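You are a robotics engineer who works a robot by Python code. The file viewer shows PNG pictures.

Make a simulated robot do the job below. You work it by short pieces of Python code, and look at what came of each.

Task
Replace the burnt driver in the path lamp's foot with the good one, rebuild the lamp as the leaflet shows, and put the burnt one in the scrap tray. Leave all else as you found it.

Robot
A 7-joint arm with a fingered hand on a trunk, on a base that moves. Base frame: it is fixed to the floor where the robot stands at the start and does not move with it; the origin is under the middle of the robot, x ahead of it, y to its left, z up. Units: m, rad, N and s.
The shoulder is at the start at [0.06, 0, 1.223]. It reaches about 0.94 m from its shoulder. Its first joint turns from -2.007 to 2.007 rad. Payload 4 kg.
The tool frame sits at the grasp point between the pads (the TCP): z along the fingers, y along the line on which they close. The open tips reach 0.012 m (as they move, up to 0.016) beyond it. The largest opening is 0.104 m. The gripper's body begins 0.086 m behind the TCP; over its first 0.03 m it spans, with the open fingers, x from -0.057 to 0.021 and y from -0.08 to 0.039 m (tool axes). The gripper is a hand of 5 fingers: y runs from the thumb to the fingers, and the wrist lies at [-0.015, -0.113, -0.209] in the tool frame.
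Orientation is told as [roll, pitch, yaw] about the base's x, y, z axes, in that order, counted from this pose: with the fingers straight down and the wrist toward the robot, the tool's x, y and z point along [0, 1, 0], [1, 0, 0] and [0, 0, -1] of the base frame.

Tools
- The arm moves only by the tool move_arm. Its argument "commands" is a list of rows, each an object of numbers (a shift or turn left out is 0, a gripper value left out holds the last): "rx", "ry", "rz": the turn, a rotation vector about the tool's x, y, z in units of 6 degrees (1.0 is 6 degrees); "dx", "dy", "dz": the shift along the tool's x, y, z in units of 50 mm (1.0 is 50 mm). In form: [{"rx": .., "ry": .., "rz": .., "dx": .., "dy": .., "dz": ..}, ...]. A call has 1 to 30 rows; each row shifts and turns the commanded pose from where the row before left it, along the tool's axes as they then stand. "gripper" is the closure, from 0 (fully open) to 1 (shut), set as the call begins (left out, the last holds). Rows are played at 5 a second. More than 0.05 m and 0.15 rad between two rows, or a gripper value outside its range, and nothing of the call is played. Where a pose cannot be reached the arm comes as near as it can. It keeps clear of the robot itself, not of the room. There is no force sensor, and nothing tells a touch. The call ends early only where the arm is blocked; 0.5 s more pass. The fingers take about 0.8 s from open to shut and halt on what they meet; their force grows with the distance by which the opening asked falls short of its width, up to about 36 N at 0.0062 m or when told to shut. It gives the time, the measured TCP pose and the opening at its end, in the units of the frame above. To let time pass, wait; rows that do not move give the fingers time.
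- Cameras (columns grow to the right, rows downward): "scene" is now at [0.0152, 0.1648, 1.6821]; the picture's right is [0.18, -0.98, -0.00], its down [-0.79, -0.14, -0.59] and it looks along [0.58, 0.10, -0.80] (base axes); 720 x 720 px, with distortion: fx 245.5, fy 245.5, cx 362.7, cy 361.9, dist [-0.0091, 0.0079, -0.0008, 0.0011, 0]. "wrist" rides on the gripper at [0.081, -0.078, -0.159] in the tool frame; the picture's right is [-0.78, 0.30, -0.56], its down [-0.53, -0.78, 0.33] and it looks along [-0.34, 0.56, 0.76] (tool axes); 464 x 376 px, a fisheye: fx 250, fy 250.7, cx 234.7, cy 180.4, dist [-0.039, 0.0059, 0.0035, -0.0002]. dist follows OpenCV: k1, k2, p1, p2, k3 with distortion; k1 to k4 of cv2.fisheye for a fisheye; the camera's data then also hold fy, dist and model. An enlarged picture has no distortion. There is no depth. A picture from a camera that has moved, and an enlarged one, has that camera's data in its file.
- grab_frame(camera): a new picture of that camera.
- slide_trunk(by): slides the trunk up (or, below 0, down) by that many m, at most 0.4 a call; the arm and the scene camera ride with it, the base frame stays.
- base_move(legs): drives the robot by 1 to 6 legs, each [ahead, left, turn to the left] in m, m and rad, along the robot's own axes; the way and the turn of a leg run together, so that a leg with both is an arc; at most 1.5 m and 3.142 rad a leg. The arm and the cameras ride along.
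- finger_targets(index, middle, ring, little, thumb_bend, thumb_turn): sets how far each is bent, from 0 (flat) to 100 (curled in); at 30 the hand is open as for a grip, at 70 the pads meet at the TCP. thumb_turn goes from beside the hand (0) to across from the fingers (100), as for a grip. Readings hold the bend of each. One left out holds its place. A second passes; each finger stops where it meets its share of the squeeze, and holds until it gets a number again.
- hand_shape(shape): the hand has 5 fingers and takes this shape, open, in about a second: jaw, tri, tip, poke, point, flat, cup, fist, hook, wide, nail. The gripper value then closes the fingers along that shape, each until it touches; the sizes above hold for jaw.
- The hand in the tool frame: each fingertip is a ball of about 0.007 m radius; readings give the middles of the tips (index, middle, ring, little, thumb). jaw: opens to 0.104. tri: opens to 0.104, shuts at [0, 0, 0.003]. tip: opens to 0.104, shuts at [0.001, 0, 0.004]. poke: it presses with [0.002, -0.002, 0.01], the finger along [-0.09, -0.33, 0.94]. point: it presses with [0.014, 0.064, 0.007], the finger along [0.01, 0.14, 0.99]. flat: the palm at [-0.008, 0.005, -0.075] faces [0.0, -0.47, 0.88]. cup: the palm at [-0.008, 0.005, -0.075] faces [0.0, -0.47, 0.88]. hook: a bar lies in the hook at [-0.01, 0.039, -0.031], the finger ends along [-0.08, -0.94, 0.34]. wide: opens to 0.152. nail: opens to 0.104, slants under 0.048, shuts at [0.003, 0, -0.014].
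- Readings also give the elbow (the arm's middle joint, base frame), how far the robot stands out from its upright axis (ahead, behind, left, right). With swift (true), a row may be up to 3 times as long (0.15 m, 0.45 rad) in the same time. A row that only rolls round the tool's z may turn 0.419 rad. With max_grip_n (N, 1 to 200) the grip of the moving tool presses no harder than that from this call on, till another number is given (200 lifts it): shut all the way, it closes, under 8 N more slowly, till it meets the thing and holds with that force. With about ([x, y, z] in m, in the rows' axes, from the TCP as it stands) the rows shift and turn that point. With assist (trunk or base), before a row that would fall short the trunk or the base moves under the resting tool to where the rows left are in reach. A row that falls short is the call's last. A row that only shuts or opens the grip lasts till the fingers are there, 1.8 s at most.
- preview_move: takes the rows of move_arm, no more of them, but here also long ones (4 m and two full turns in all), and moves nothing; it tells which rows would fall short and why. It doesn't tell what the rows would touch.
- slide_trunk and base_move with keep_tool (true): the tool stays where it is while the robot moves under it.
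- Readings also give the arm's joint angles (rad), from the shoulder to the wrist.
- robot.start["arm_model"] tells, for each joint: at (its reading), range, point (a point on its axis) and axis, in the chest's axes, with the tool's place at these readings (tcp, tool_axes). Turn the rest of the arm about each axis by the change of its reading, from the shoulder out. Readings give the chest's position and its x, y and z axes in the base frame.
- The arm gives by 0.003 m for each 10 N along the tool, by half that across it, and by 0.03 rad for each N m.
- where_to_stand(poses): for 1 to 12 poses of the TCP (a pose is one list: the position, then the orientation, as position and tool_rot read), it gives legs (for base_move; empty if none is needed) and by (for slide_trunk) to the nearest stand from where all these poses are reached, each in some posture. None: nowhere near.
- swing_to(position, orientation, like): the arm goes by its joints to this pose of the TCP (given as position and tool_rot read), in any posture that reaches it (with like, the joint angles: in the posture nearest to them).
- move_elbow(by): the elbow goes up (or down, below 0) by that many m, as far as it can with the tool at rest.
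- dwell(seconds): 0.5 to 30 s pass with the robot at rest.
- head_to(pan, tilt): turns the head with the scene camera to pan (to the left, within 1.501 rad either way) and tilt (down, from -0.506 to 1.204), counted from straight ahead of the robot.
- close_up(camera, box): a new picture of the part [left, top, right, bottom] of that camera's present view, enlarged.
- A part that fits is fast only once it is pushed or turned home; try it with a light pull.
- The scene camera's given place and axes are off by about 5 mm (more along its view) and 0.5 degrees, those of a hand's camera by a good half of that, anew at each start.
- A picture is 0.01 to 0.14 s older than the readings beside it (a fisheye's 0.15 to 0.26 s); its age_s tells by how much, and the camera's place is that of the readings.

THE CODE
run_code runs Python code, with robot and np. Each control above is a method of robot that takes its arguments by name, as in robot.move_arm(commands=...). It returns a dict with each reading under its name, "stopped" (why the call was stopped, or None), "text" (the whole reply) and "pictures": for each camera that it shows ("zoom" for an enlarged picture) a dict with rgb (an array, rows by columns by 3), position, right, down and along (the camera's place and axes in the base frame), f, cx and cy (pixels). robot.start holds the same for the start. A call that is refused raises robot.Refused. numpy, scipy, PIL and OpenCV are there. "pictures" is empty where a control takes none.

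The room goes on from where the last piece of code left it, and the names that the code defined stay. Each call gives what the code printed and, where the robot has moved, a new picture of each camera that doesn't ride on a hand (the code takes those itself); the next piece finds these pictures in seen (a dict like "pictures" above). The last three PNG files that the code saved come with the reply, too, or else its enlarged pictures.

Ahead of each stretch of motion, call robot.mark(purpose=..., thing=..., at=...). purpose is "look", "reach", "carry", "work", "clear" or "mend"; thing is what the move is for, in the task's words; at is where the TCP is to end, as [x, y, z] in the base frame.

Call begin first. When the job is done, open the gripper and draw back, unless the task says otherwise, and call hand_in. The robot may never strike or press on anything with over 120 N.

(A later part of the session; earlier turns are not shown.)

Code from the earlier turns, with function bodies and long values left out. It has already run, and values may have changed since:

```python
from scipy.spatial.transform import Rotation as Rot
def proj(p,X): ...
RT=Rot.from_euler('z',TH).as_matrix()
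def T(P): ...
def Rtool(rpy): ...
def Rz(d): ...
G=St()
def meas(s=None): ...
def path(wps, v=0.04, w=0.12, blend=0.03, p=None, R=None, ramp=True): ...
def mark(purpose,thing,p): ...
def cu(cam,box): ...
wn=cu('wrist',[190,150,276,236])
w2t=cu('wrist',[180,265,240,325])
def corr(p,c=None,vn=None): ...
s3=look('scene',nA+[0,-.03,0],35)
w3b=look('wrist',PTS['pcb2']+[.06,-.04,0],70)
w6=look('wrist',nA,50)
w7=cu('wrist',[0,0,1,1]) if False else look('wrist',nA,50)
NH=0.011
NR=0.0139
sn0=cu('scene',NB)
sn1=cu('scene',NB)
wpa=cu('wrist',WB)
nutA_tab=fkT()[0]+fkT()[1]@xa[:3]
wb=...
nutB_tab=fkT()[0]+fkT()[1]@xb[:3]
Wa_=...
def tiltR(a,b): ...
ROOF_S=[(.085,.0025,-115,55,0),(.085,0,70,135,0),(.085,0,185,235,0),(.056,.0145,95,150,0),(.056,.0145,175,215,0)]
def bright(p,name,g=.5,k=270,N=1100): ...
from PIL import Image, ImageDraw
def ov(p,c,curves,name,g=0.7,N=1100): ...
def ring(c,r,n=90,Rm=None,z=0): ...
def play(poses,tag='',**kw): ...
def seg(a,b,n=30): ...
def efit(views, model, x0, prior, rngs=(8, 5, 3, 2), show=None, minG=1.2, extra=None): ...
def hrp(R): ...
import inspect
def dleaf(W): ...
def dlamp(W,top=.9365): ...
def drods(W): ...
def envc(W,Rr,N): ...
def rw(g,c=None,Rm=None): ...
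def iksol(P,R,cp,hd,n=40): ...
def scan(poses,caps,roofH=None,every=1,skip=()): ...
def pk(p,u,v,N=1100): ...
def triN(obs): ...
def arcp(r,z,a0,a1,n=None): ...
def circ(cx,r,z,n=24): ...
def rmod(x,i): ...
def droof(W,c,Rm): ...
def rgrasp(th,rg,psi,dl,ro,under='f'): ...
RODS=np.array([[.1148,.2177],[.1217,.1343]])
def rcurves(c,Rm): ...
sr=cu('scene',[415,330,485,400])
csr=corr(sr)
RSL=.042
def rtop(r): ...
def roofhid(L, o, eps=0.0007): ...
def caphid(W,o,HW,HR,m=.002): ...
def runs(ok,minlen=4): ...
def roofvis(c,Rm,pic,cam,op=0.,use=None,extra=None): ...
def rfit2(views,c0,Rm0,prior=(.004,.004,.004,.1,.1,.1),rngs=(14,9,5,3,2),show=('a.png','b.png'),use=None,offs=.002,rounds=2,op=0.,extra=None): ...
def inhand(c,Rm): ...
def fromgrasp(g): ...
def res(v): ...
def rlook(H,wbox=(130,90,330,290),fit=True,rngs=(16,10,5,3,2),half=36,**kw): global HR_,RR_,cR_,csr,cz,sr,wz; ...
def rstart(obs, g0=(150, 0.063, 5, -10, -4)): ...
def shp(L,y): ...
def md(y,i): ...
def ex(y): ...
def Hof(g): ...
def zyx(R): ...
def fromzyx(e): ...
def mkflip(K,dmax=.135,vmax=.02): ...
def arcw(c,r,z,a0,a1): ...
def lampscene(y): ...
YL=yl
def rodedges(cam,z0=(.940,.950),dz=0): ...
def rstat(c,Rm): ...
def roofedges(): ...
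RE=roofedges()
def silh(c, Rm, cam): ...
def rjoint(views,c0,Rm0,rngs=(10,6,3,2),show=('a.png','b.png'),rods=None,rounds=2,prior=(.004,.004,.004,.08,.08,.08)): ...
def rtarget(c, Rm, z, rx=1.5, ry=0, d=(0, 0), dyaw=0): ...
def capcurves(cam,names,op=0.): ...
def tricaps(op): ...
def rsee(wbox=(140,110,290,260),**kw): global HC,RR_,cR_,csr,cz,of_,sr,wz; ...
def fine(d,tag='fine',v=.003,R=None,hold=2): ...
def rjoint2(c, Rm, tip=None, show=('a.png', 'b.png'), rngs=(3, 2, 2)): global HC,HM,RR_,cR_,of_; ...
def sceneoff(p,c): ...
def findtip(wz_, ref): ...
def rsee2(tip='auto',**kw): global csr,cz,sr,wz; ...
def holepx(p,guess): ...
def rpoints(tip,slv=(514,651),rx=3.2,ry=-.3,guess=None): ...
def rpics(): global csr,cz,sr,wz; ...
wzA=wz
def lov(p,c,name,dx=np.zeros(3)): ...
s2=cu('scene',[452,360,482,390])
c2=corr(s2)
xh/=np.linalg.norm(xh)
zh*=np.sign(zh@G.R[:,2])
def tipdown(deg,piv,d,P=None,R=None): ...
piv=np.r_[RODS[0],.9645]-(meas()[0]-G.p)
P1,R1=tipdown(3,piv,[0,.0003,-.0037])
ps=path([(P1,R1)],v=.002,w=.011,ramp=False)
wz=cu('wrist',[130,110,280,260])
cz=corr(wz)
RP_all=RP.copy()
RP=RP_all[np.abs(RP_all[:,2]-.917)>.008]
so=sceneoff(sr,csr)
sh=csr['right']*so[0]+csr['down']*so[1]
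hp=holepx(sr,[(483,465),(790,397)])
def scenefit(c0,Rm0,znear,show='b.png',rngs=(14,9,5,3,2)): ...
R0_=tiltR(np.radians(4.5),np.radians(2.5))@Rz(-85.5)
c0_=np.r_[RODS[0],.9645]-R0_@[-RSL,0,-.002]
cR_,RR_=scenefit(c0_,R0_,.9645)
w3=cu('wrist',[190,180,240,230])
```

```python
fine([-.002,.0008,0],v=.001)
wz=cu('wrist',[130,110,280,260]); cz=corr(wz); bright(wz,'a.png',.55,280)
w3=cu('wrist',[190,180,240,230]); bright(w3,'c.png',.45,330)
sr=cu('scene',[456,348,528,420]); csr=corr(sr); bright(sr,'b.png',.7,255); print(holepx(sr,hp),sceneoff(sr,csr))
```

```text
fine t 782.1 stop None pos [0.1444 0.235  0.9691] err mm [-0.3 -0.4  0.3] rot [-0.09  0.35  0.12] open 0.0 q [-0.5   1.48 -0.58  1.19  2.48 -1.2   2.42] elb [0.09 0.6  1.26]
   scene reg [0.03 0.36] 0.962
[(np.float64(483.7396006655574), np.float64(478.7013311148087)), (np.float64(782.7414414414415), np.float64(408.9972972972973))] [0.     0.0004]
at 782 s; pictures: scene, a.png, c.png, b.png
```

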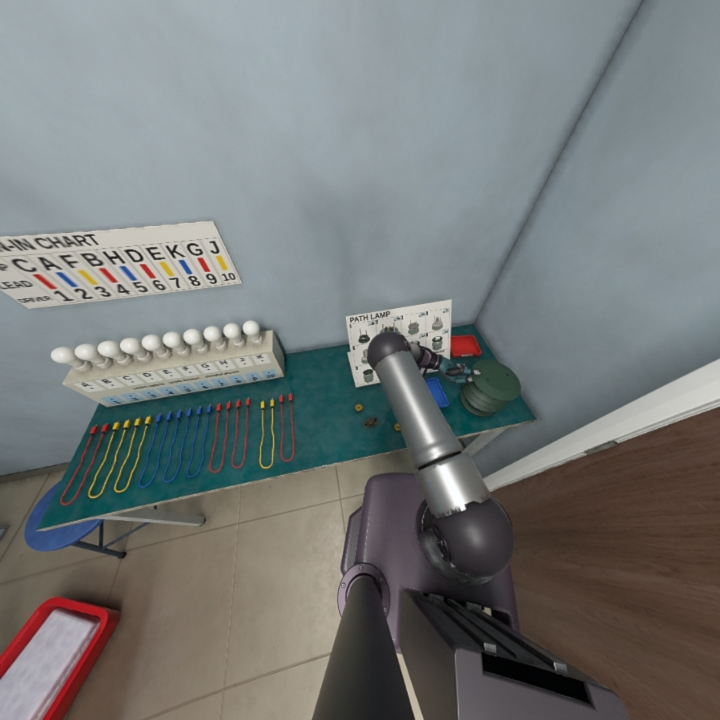

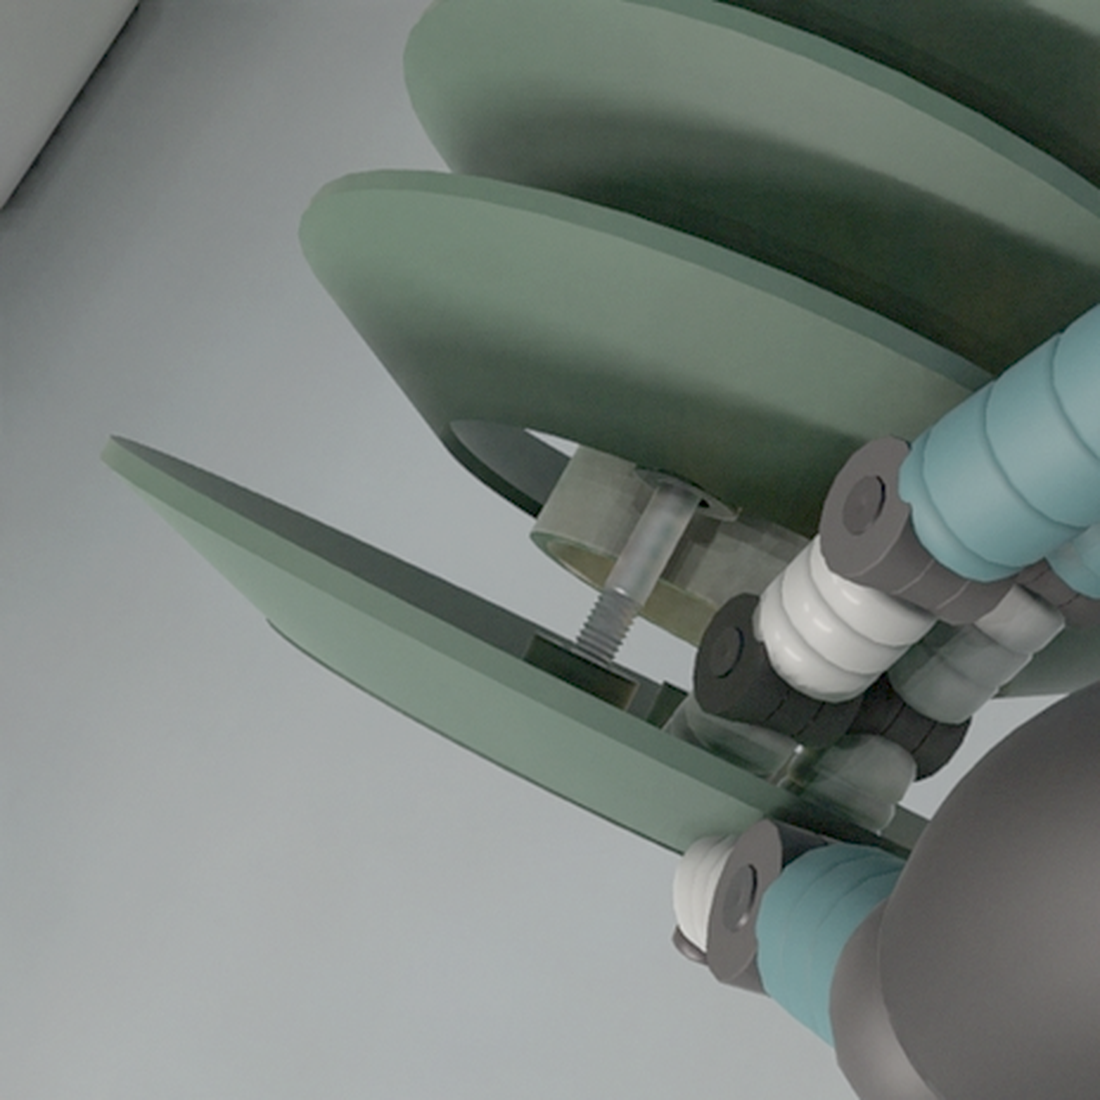

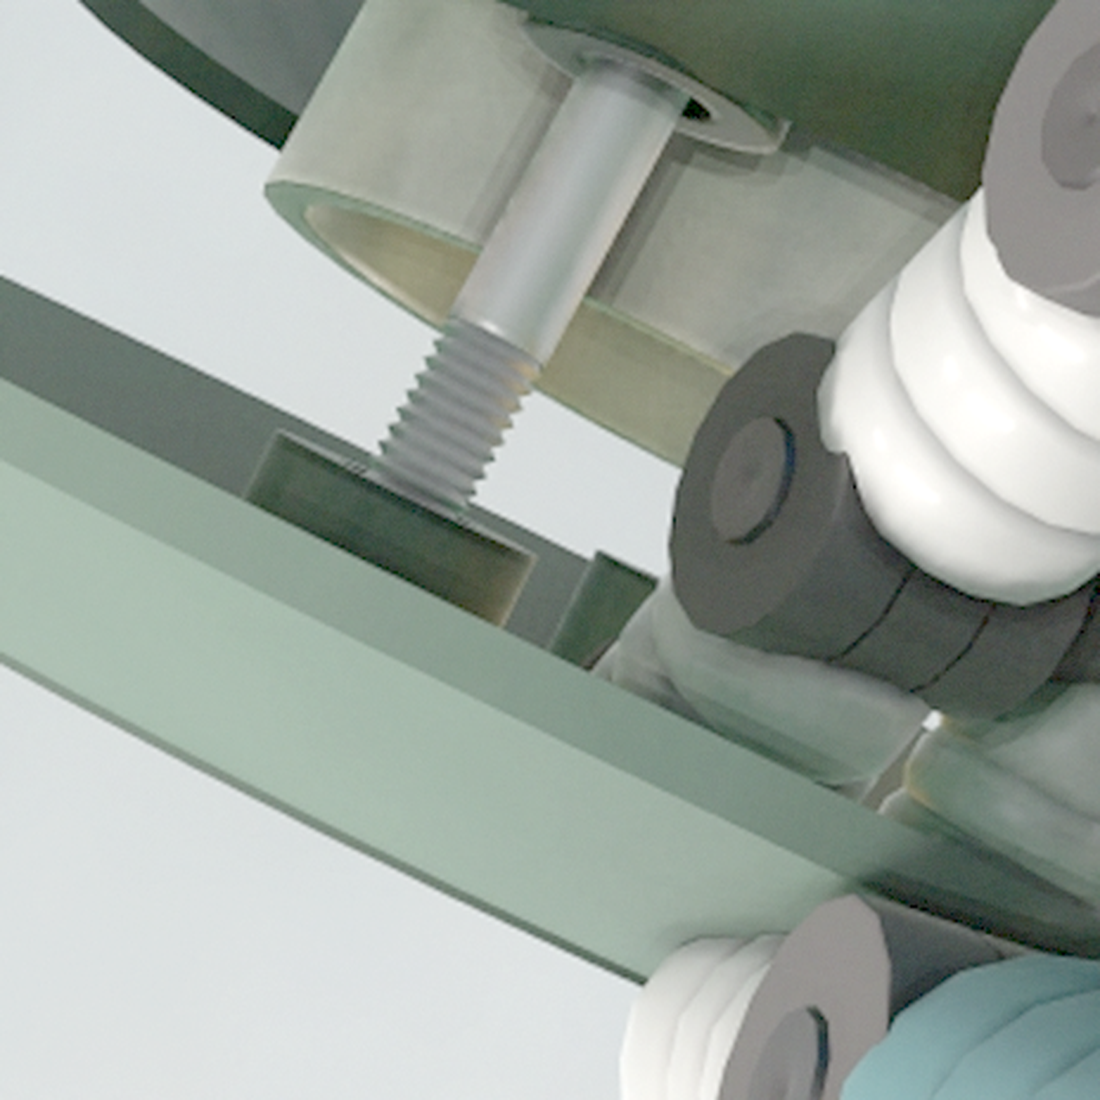

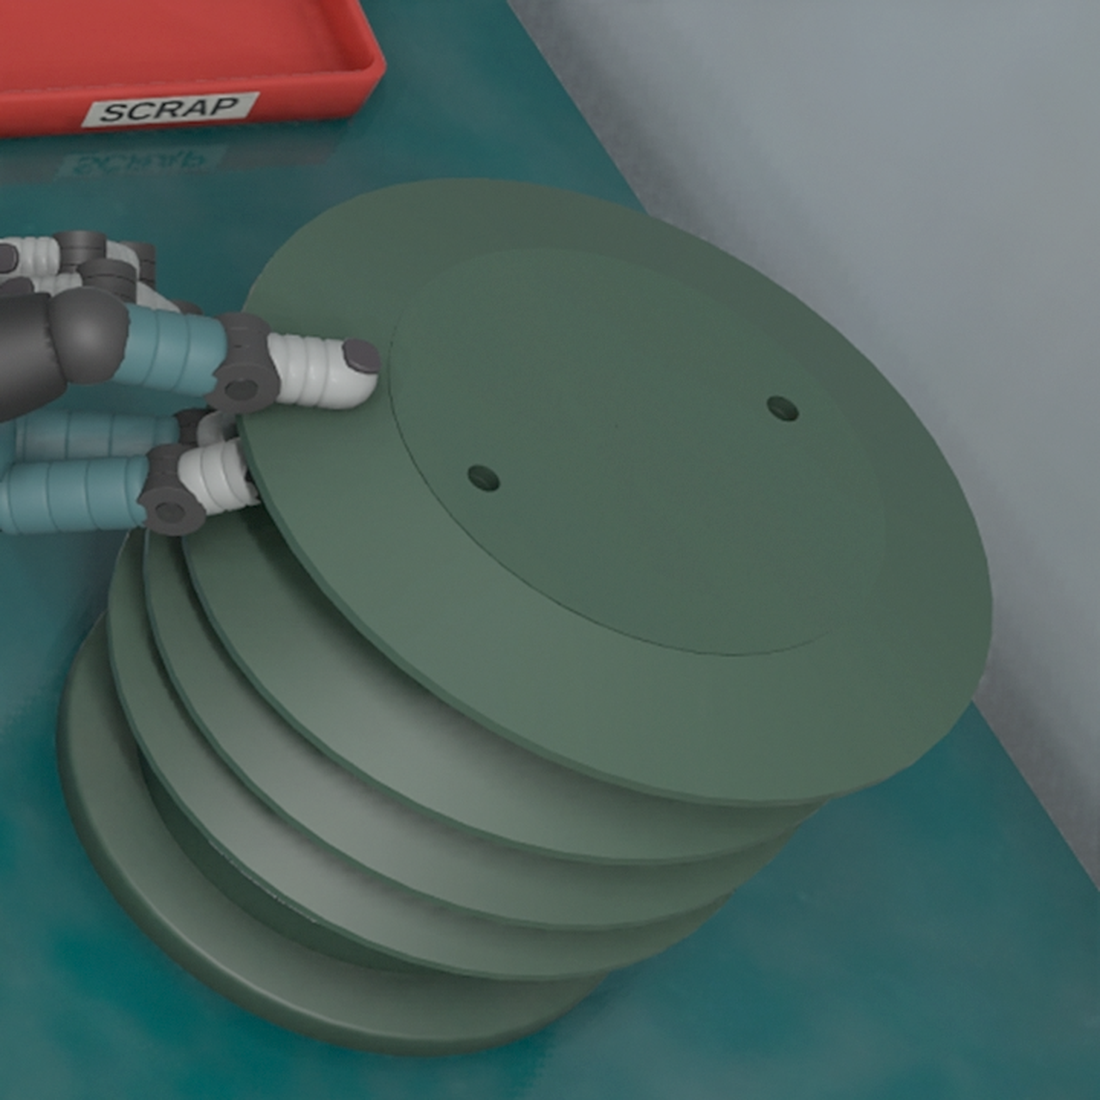

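```python
piv=G.p+G.R@[0,-.002,.003]
P1,R1=tipdown(6,piv,[0,0,-.004]); 
ps=path([(P1,R1)],v=.002,w=.022,ramp=False); s=play(ps+[ps[-1]],'thread')
wz=cu('wrist',[130,110,280,260]); cz=corr(wz); bright(wz,'a.png',.55,280)
sr=cu('scene',[456,348,528,420]); csr=corr(sr); bright(sr,'b.png',.7,255); hp=holepx(sr,[(478,488),(776,418)]); so=sceneoff(sr,csr); print(hp,s['fingertips'])
```

```text
thread t 783.8 stop None pos [0.1455 0.236  0.9662] err mm [0.7 0.3 1.2] rot [0.15 0.34 0.03] open 0.0 q [-0.48  1.41 -0.54  1.23  2.5  -1.14  2.4 ] elb [0.09 0.59 1.28]
   scene reg [0.06 0.22] 0.961
[(np.float64(473.7426229508197), np.float64(490.4065573770492)), (np.float64(780.3795180722891), np.float64(425.77710843373495))] [[0.0077, 0.0021, 0.0032], [-0.0092, 0.0041, 0.0028], [-0.0247, -0.0052, -0.0651], [-0.0369, -0.0059, -0.0703], [-0.0004, -0.0083, 0.0019]]
at 784 s; pictures: scene, a.png, b.png
```

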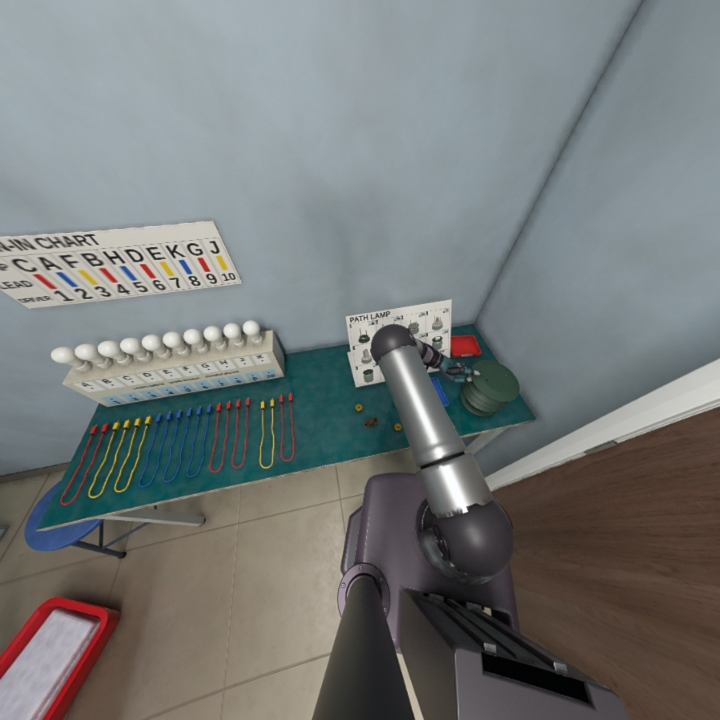

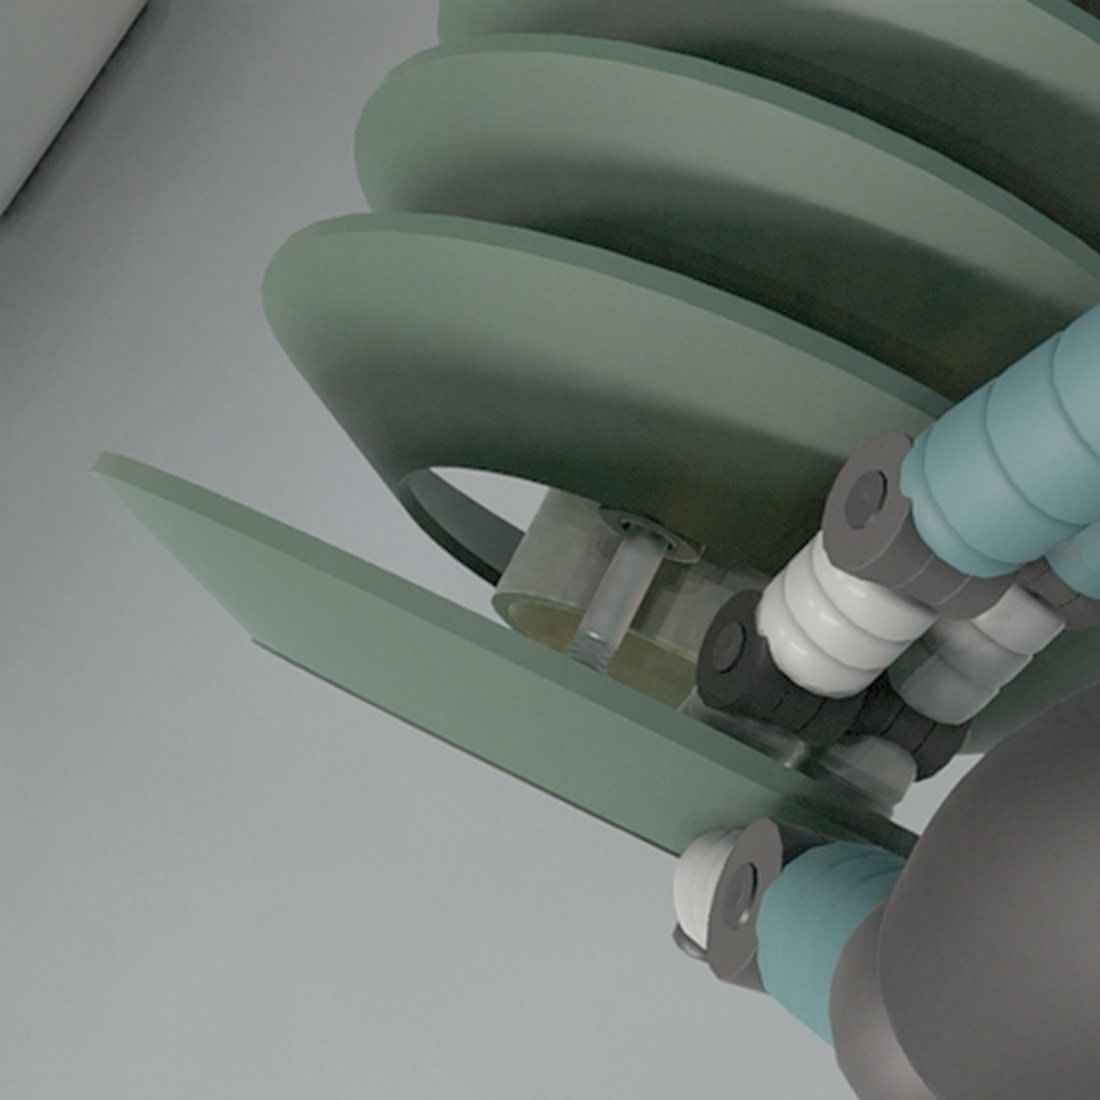

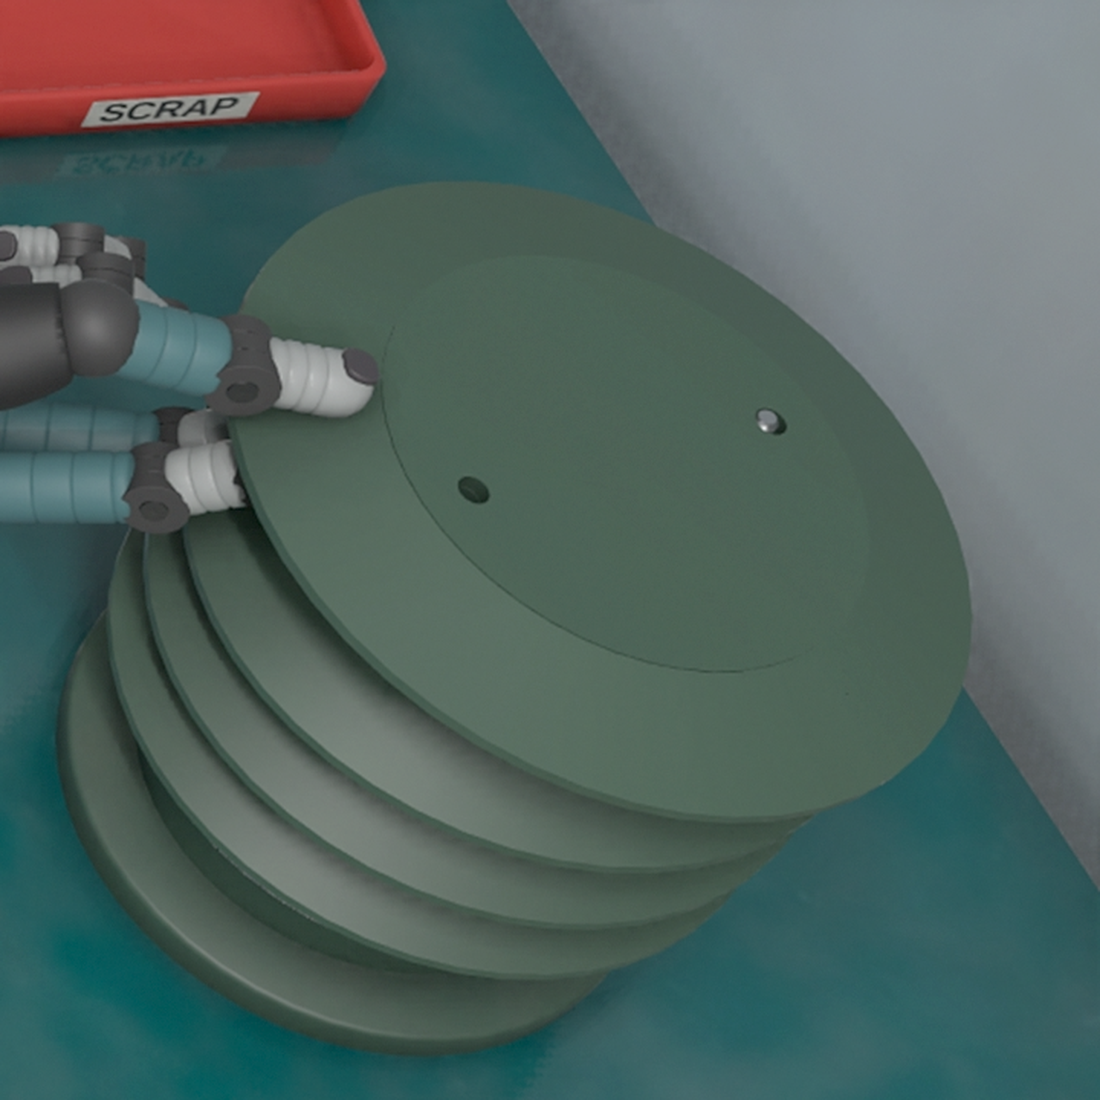

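```python
piv=G.p+G.R@[0,-.002,.003]
PA,RA=tipdown(2,piv,-zh*.010+[0,0,-.004]); PB,RB=tipdown(5,piv,-zh*.034+[0,0,-.025]); PC,RC=tipdown(6,piv,-zh*.055+[0,0,-.028])
ps=path([(PA,RA,.004),(PB,RB,.006),(PC,RC,.012)],w=.05)
Pc,Rr,N=tricaps(.011)
for P,R in ps: print(P.round(3),{k:(v[0],str(v[1])) for k,v in envc(Pc@R.T+P,Rr,N).items() if v[0]<40})
mark('clear','roof',PC)
s=play(ps,'release',gripper=.9)
wz=cu('wrist',[120,70,300,250]); cz=corr(wz); bright(wz,'a.png',.55,280)
sr=cu('scene',[456,352,528,424]); csr=corr(sr); bright(sr,'b.png',.7,255)
```

```text
[0.146 0.237 0.964] {'lamp': (3.6, 'm1'), 'rods': (17.6, 'itip')}
[0.147 0.241 0.963] {'lamp': (6.0, 'm2'), 'rods': (21.2, 'itip')}
[0.149 0.244 0.961] {'lamp': (7.6, 'm2'), 'rods': (24.8, 'itip')}
[0.151 0.248 0.958] {'lamp': (8.0, 'm2'), 'rods': (29.0, 'itip')}
[0.153 0.252 0.954] {'lamp': (7.9, 'm2'), 'rods': (33.4, 'itip')}
[0.155 0.256 0.951] {'lamp': (9.6, 'm2'), 'rods': (37.8, 'itip')}
[0.157 0.259 0.947] {'lamp': (10.4, 'mtip')}
[0.159 0.263 0.943] {'lamp': (10.9, 'itip')}
[0.162 0.269 0.94 ] {'lamp': (13.9, 'mtip')}
[0.167 0.28  0.938] {'lamp': (23.8, 'mtip')}
[0.17  0.285 0.937] {'lamp': (29.2, 'mtip')}
release t 786.6 stop None pos [0.1704 0.2839 0.9372] err mm [ 0.4 -1.  -0.1] rot [-0.11  0.31  0.02] open 0.0127 q [-0.48  1.41 -0.41  1.16  2.5  -1.2   2.43] elb [0.09 0.59 1.27]
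at 787 s; pictures: scene, a.png, b.png
```

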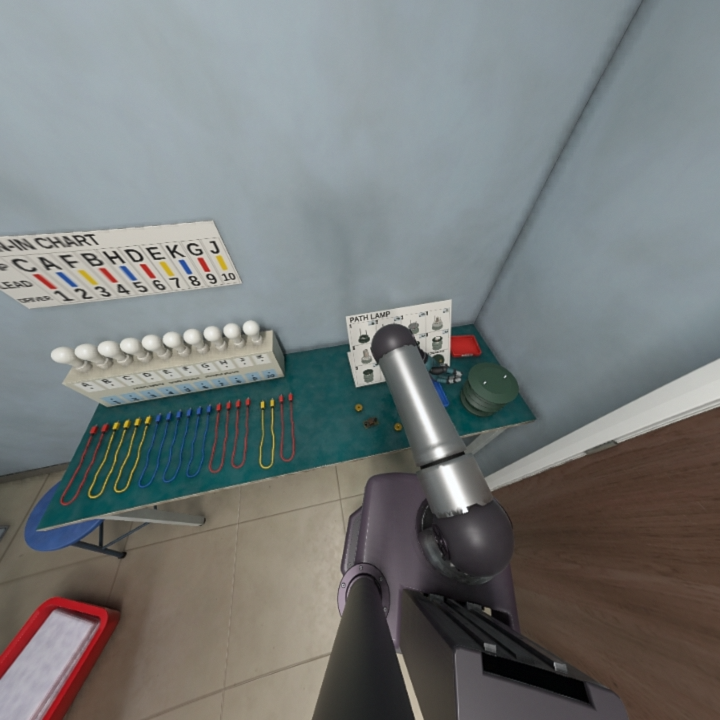

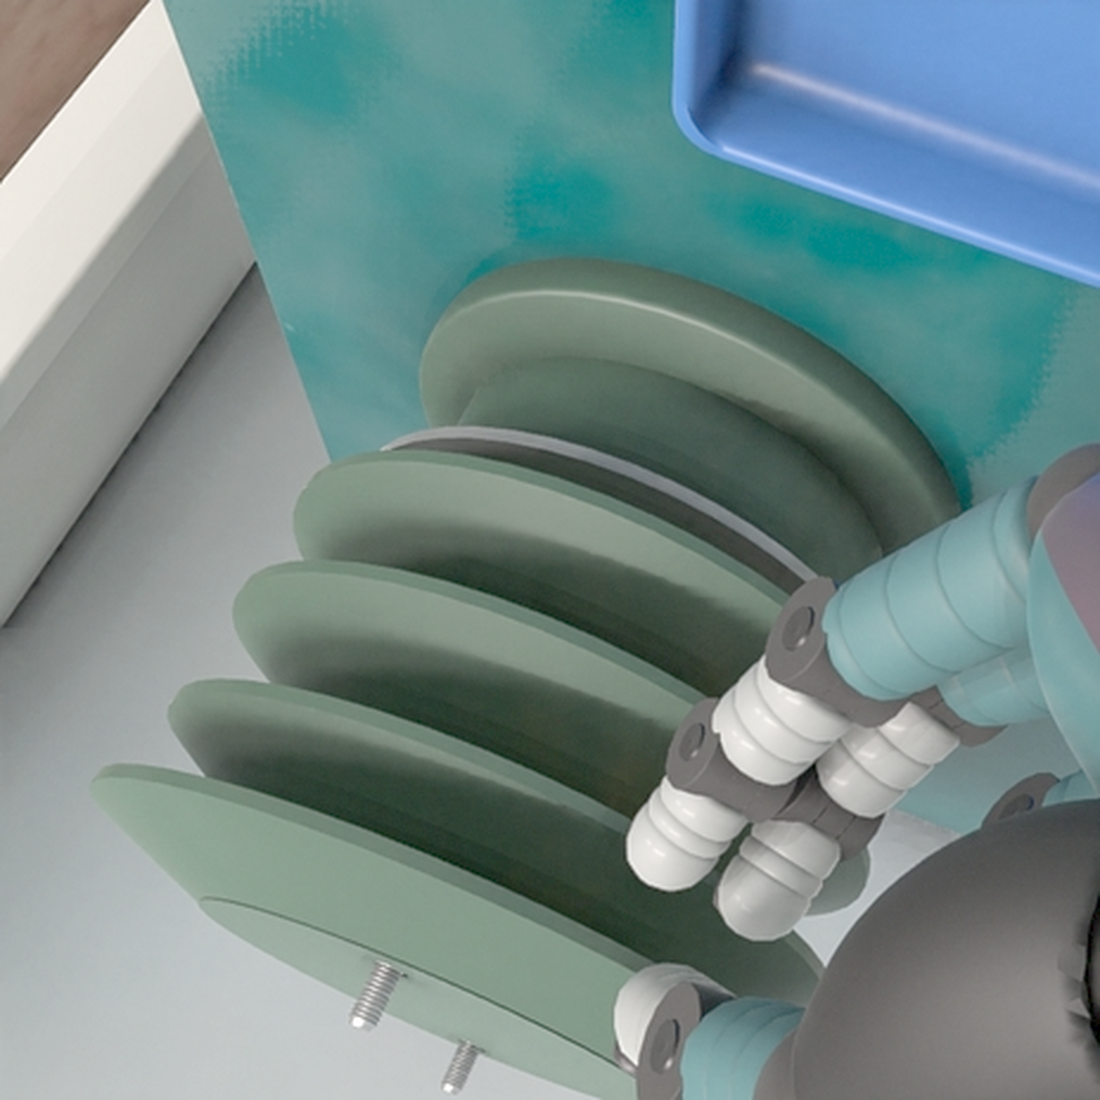

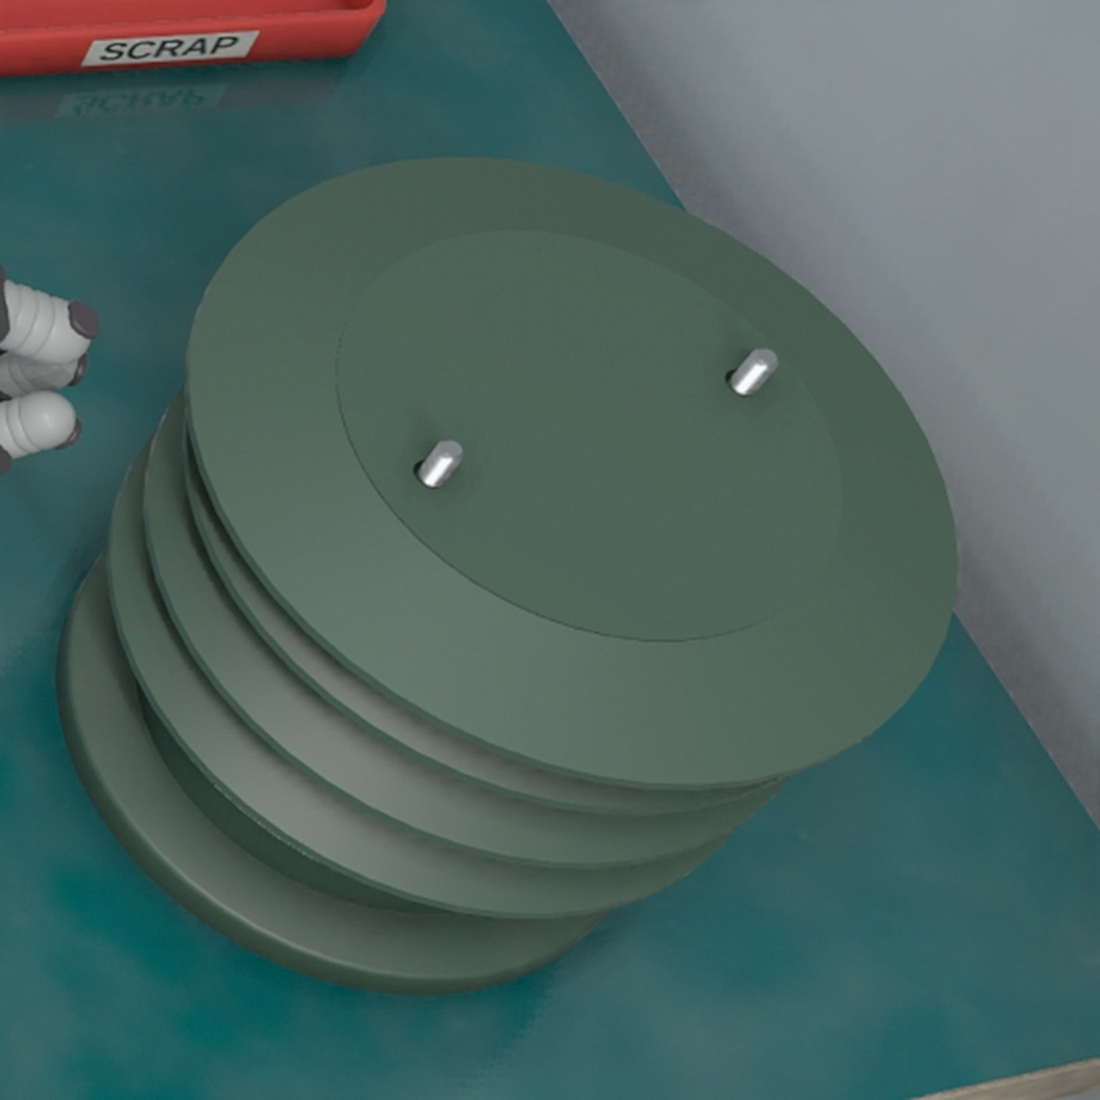

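```python
sRoof=(sr,csr)
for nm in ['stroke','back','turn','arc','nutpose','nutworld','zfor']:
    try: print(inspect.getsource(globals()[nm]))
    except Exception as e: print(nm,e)
for nm in ['nA','nB','cA','cB']: print(nm,globals().get(nm))
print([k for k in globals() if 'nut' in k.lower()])
sn=cu('scene',[345,385,415,455]); csn=corr(sn); bright(sn,'a.png',.7,255)
for nm in ('sn1','sn2','sn5','wpa','sB0','wpb','wb'):
    v=globals()[nm]; s_=v.get('s',v); print(nm,s_['time_s'],T(s_['position']).round(4),hrp(RT.T@Rtool(s_['tool_rot'])),s_['joint angles'],v.get('cam'))
```

```text
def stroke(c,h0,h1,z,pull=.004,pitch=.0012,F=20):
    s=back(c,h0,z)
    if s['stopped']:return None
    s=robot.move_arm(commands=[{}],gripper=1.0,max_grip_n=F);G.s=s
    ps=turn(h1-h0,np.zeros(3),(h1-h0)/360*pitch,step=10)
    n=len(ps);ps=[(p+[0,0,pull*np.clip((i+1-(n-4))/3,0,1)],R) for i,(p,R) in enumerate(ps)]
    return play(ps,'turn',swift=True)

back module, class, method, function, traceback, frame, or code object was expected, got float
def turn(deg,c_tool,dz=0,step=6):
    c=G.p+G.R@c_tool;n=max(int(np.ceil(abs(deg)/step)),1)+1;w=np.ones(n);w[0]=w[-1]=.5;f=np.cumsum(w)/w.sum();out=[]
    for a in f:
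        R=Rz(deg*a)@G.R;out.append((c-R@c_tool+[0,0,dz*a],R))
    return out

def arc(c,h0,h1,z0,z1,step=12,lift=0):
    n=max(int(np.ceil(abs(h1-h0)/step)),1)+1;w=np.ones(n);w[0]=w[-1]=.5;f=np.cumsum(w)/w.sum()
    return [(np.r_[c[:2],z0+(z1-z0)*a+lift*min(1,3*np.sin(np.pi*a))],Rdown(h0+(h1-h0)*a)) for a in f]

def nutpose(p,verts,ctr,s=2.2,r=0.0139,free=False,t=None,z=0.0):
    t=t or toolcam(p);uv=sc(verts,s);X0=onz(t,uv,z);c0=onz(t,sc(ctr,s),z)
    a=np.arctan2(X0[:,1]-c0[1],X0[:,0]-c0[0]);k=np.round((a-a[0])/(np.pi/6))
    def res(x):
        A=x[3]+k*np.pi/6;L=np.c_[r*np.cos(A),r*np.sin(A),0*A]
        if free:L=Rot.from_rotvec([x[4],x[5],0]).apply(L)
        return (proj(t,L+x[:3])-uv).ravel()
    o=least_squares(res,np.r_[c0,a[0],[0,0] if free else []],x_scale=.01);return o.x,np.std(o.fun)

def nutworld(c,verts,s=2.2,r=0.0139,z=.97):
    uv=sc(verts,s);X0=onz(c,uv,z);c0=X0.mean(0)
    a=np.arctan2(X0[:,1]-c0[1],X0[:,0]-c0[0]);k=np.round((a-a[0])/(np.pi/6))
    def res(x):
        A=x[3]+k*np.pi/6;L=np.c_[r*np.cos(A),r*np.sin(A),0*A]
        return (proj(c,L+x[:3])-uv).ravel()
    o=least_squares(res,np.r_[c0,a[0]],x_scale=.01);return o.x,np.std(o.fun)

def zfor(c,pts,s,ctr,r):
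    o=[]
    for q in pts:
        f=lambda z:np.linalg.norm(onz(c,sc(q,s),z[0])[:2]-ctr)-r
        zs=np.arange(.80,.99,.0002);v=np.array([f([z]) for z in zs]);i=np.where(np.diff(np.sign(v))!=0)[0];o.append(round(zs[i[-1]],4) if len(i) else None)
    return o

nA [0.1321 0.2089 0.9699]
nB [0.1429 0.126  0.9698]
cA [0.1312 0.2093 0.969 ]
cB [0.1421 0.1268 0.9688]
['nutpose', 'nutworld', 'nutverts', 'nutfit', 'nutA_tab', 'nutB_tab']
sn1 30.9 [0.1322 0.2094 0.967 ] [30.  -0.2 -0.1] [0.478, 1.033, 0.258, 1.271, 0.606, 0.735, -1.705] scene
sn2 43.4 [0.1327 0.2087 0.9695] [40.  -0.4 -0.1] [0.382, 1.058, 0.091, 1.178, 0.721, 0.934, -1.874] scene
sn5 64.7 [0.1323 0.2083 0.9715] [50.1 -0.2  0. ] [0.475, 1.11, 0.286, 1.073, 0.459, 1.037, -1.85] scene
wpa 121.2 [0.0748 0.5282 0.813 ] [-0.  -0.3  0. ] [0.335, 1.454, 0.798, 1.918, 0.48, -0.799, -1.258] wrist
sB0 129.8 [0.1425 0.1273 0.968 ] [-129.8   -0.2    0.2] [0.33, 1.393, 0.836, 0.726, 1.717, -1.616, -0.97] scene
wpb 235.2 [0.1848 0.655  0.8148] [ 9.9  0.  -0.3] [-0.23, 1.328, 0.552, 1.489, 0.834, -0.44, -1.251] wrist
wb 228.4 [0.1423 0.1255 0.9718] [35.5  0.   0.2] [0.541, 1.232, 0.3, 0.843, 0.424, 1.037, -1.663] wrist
at 787 s; pictures: a.png
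```

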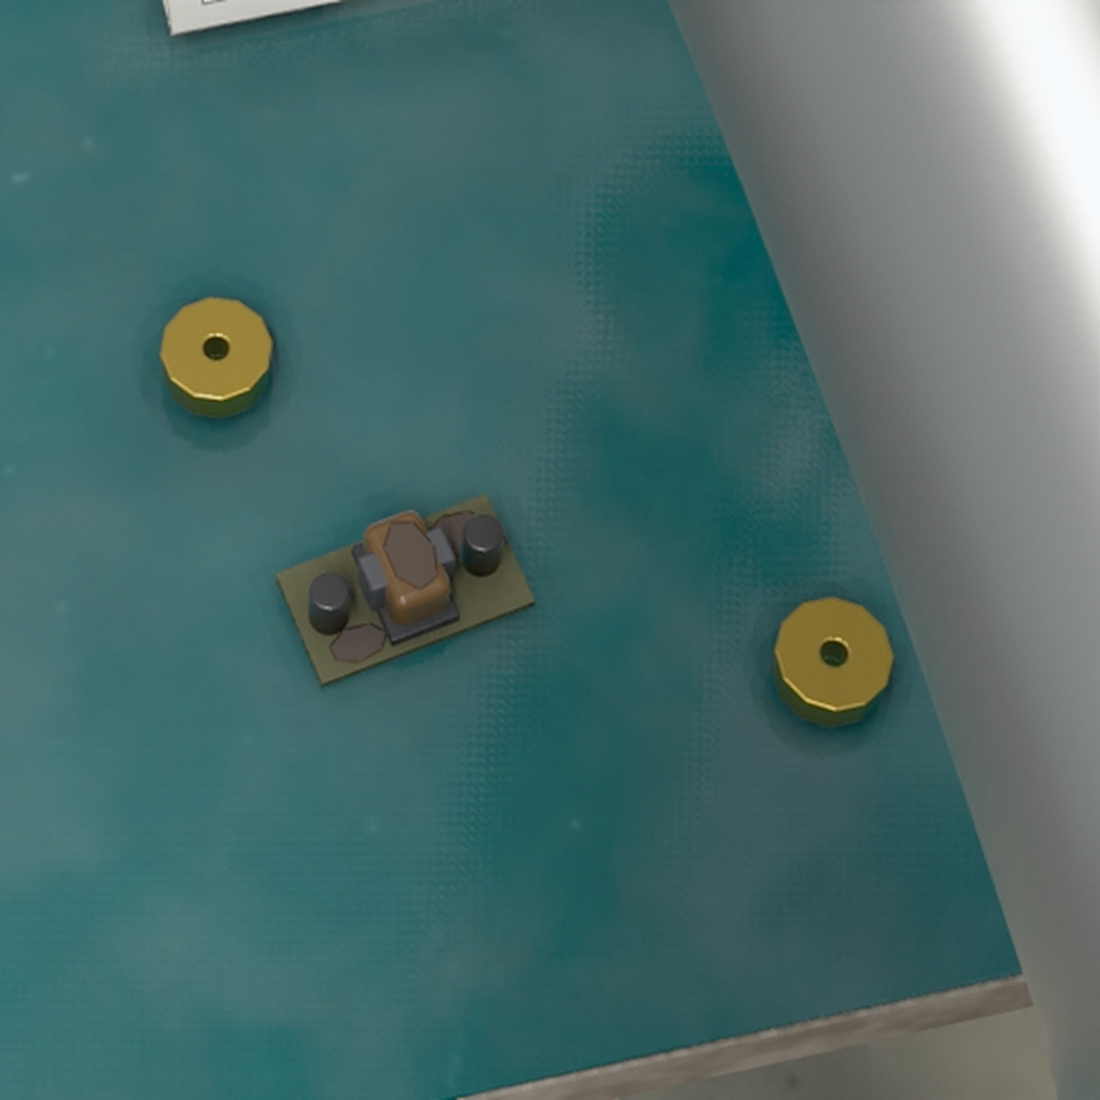

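```python
pics={k:v for k,v in globals().items() if isinstance(v,dict) and 'rgb' in v and 's' in v}
print(sorted([(v['s']['time_s'],k,v.get('cam'),round(v['f'])) for k,v in pics.items() if v['s']['time_s']<262]))
print(nutA_tab,nutB_tab)
bright(sn1,'a.png',.7,255); bright(wb,'b.png',.6,270); bright(wpa,'c.png',.6,270)
```

```text
[(2.7, 'Wa_', 'wrist', 379), (4.7, 'w2t', 'wrist', 1438), (4.7, 'wn', 'wrist', 1309), (7.8, 's3', 'scene', 2522), (7.8, 'w3b', 'wrist', 522), (8.9, 's4', 'scene', 2522), (9.6, 'sb', 'scene', 2522), (11.7, 'w6', 'wrist', 1076), (12.8, 'w7', 'wrist', 1075), (14.4, 'w8', 'wrist', 1076), (16.1, 'w9', 'wrist', 1076), (18.0, 'sa_', 'scene', 2522), (18.0, 'w10', 'wrist', 1076), (19.2, 'sb2', 'scene', 2522), (19.2, 'w11', 'wrist', 1076), (23.8, 'sn0', 'scene', 3923), (30.9, 'sn1', 'scene', 3923), (43.4, 'sn2', 'scene', 3923), (53.6, 'sn3', 'scene', 3923), (54.4, 'sn4', 'scene', 3923), (64.7, 'sn5', 'scene', 3923), (121.2, 'wpa', 'wrist', 1076), (129.8, 'sB0', 'scene', 2522), (133.9, 'sB1', 'scene', 2522), (228.4, 'last', 'scene', 3923), (228.4, 'new', 'scene', 3923), (228.4, 'v', 'wrist', 1076), (228.4, 'wb', 'wrist', 1076), (235.2, 'wpb', 'wrist', 1076), (238.9, 'h80', 'wrist', 537), (240.4, 'h84', 'wrist', 918), (247.9, 'wu2', 'wrist', 1053), (249.6, 'su', 'scene', 3527), (249.6, 'wu', 'wrist', 751), (251.2, 'now', 'scene', 2522), (251.2, 'sr0', 'scene', 2522), (251.2, 'wr0', 'wrist', 630), (253.1, 'sr1', 'scene', 2522), (253.1, 'wr1', 'wrist', 630), (255.4, 'sr2', 'scene', 2522), (255.4, 'wr2', 'wrist', 630), (257.5, 'w2_', 'wrist', 866), (257.5, 'w3_', 'wrist', 1500), (257.5, 'wl', 'wrist', 782)]
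[0.0749 0.5279 0.8143] [0.1838 0.6534 0.8151]
at 787 s; pictures: a.png, b.png, c.png
```

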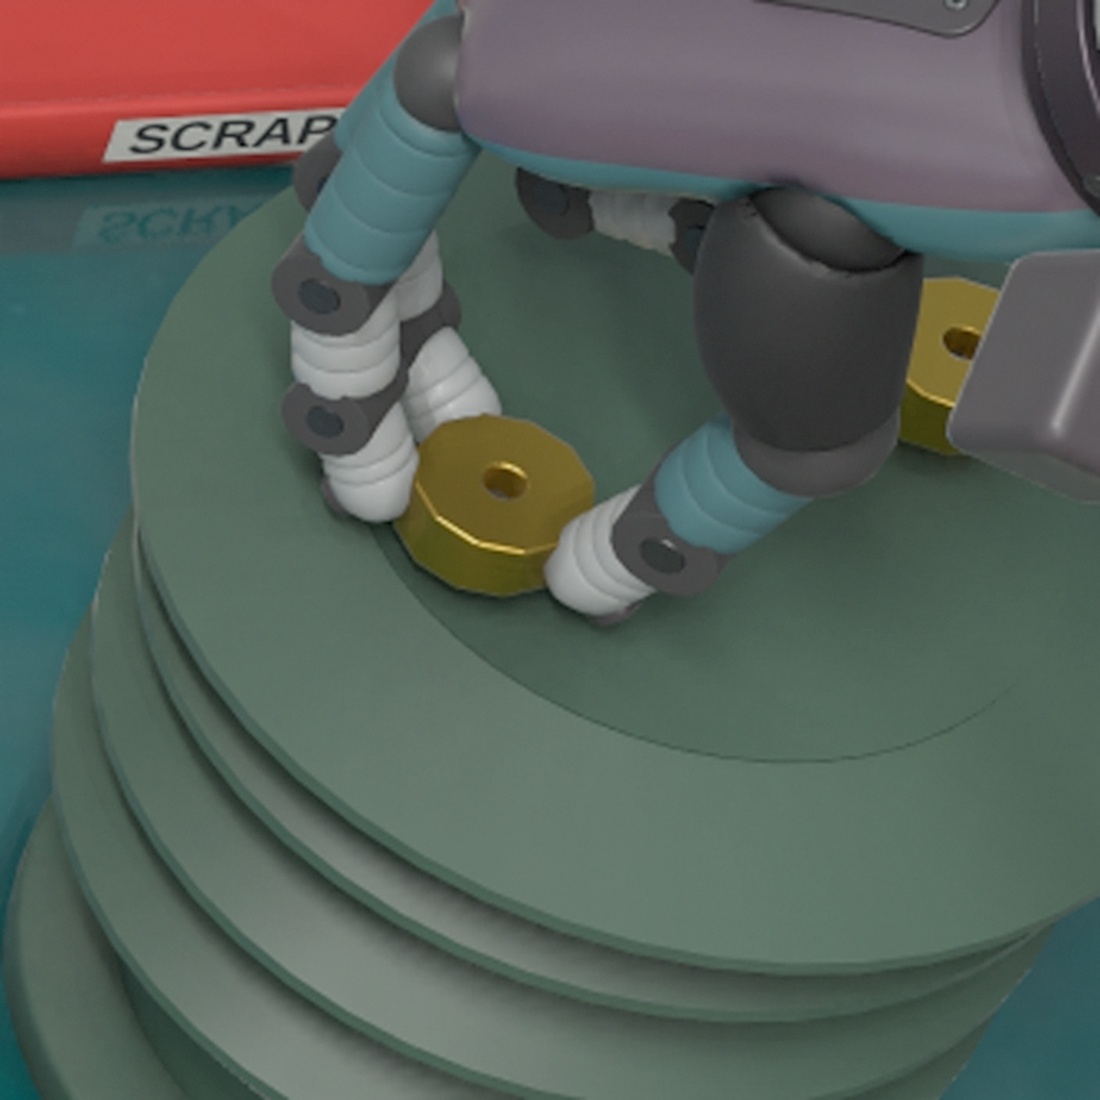

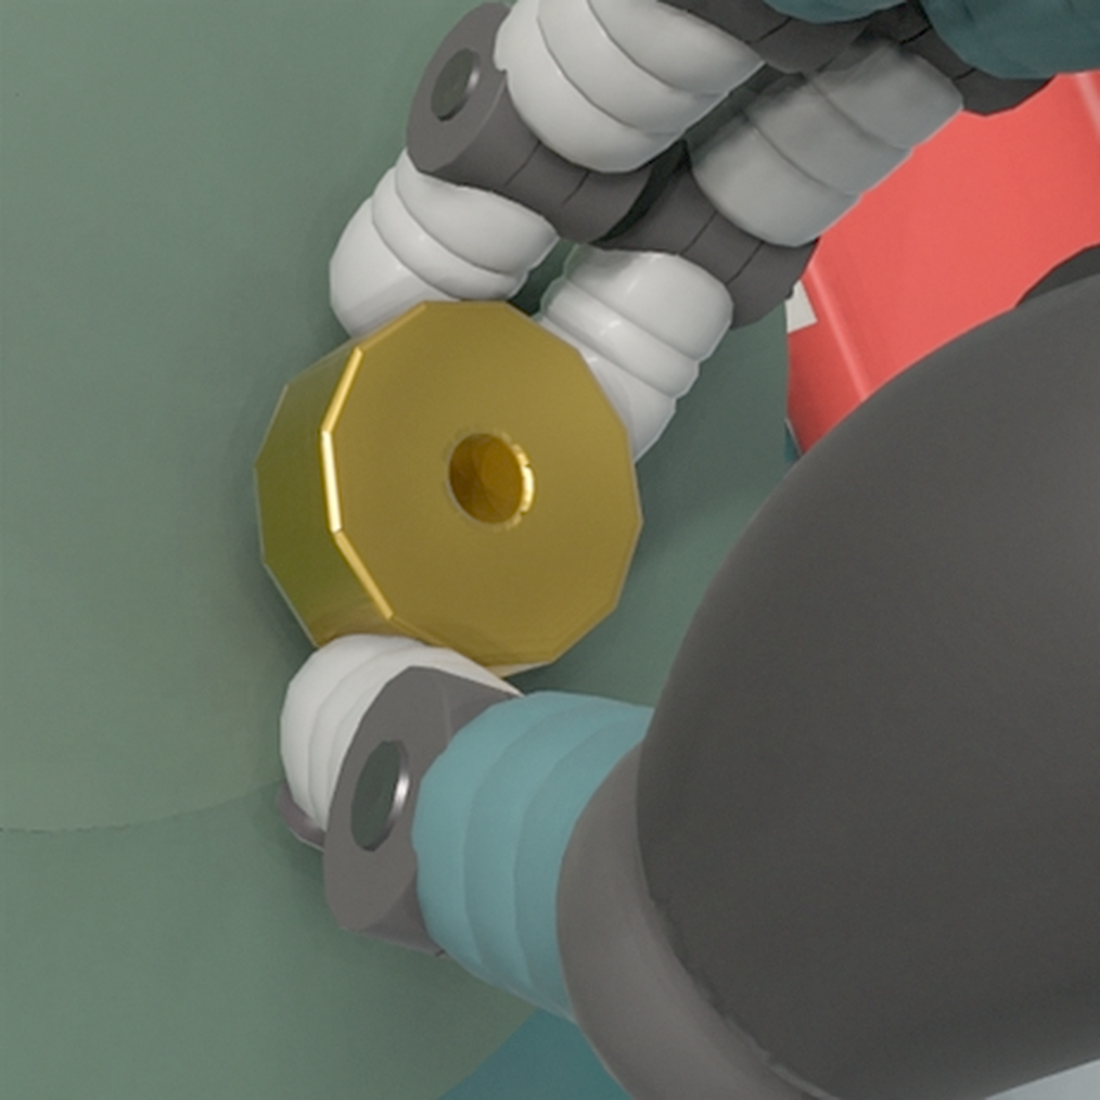

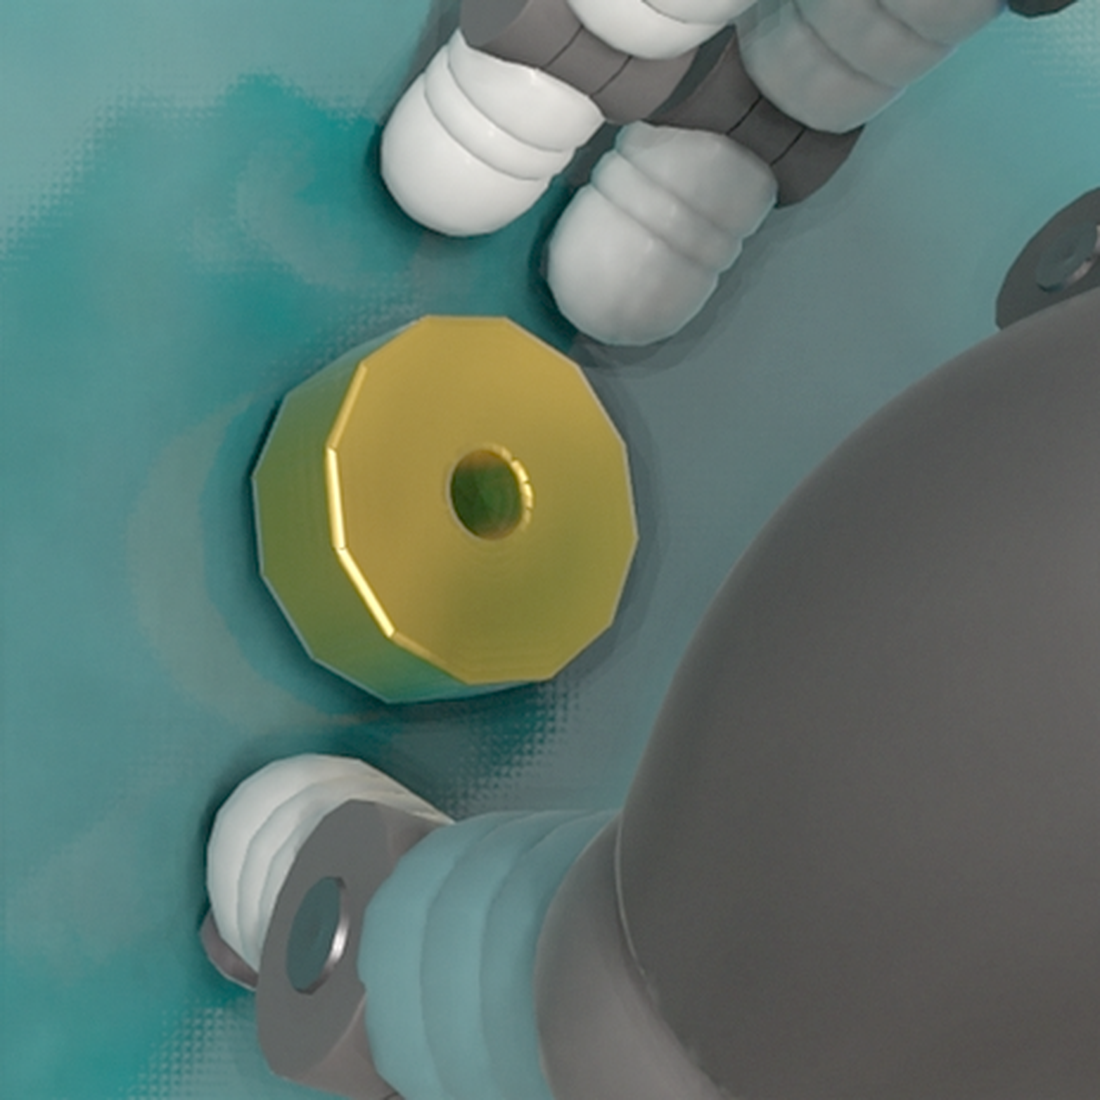

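```python
print(NR,NH,ROOF_S)
def mosaic(ps,name,g=.6):
    im=Image.new('RGB',(1400,700*((len(ps)+1)//2)))
    for i,p in enumerate(ps): im.paste(Image.fromarray(np.clip((p['rgb']/255.)**g*270,0,255).astype('uint8')).resize((700,700),Image.LANCZOS),(700*(i%2),700*(i//2)))
    im.save(name)
mosaic([Wa_,w2t,wn,w3b],'a.png'); mosaic([s3,sn0,w6,w7],'b.png')
for p in (Wa_,w2t,wn,w3b,s3): print(np.round(p['position'],3),p['rgb'].shape)
```

```text
0.0139 0.011 [(0.085, 0.0025, -115, 55, 0), (0.085, 0, 70, 135, 0), (0.085, 0, 185, 235, 0), (0.056, 0.0145, 95, 150, 0), (0.056, 0.0145, 175, 215, 0)]
[-0.001  0.37   1.229] (464, 464, 3)
[0.038 0.356 1.229] (464, 464, 3)
[0.038 0.356 1.229] (464, 464, 3)
[0.087 0.311 1.162] (464, 464, 3)
[-0.365  0.677  1.682] (720, 720, 3)
at 787 s; pictures: a.png, b.png
```

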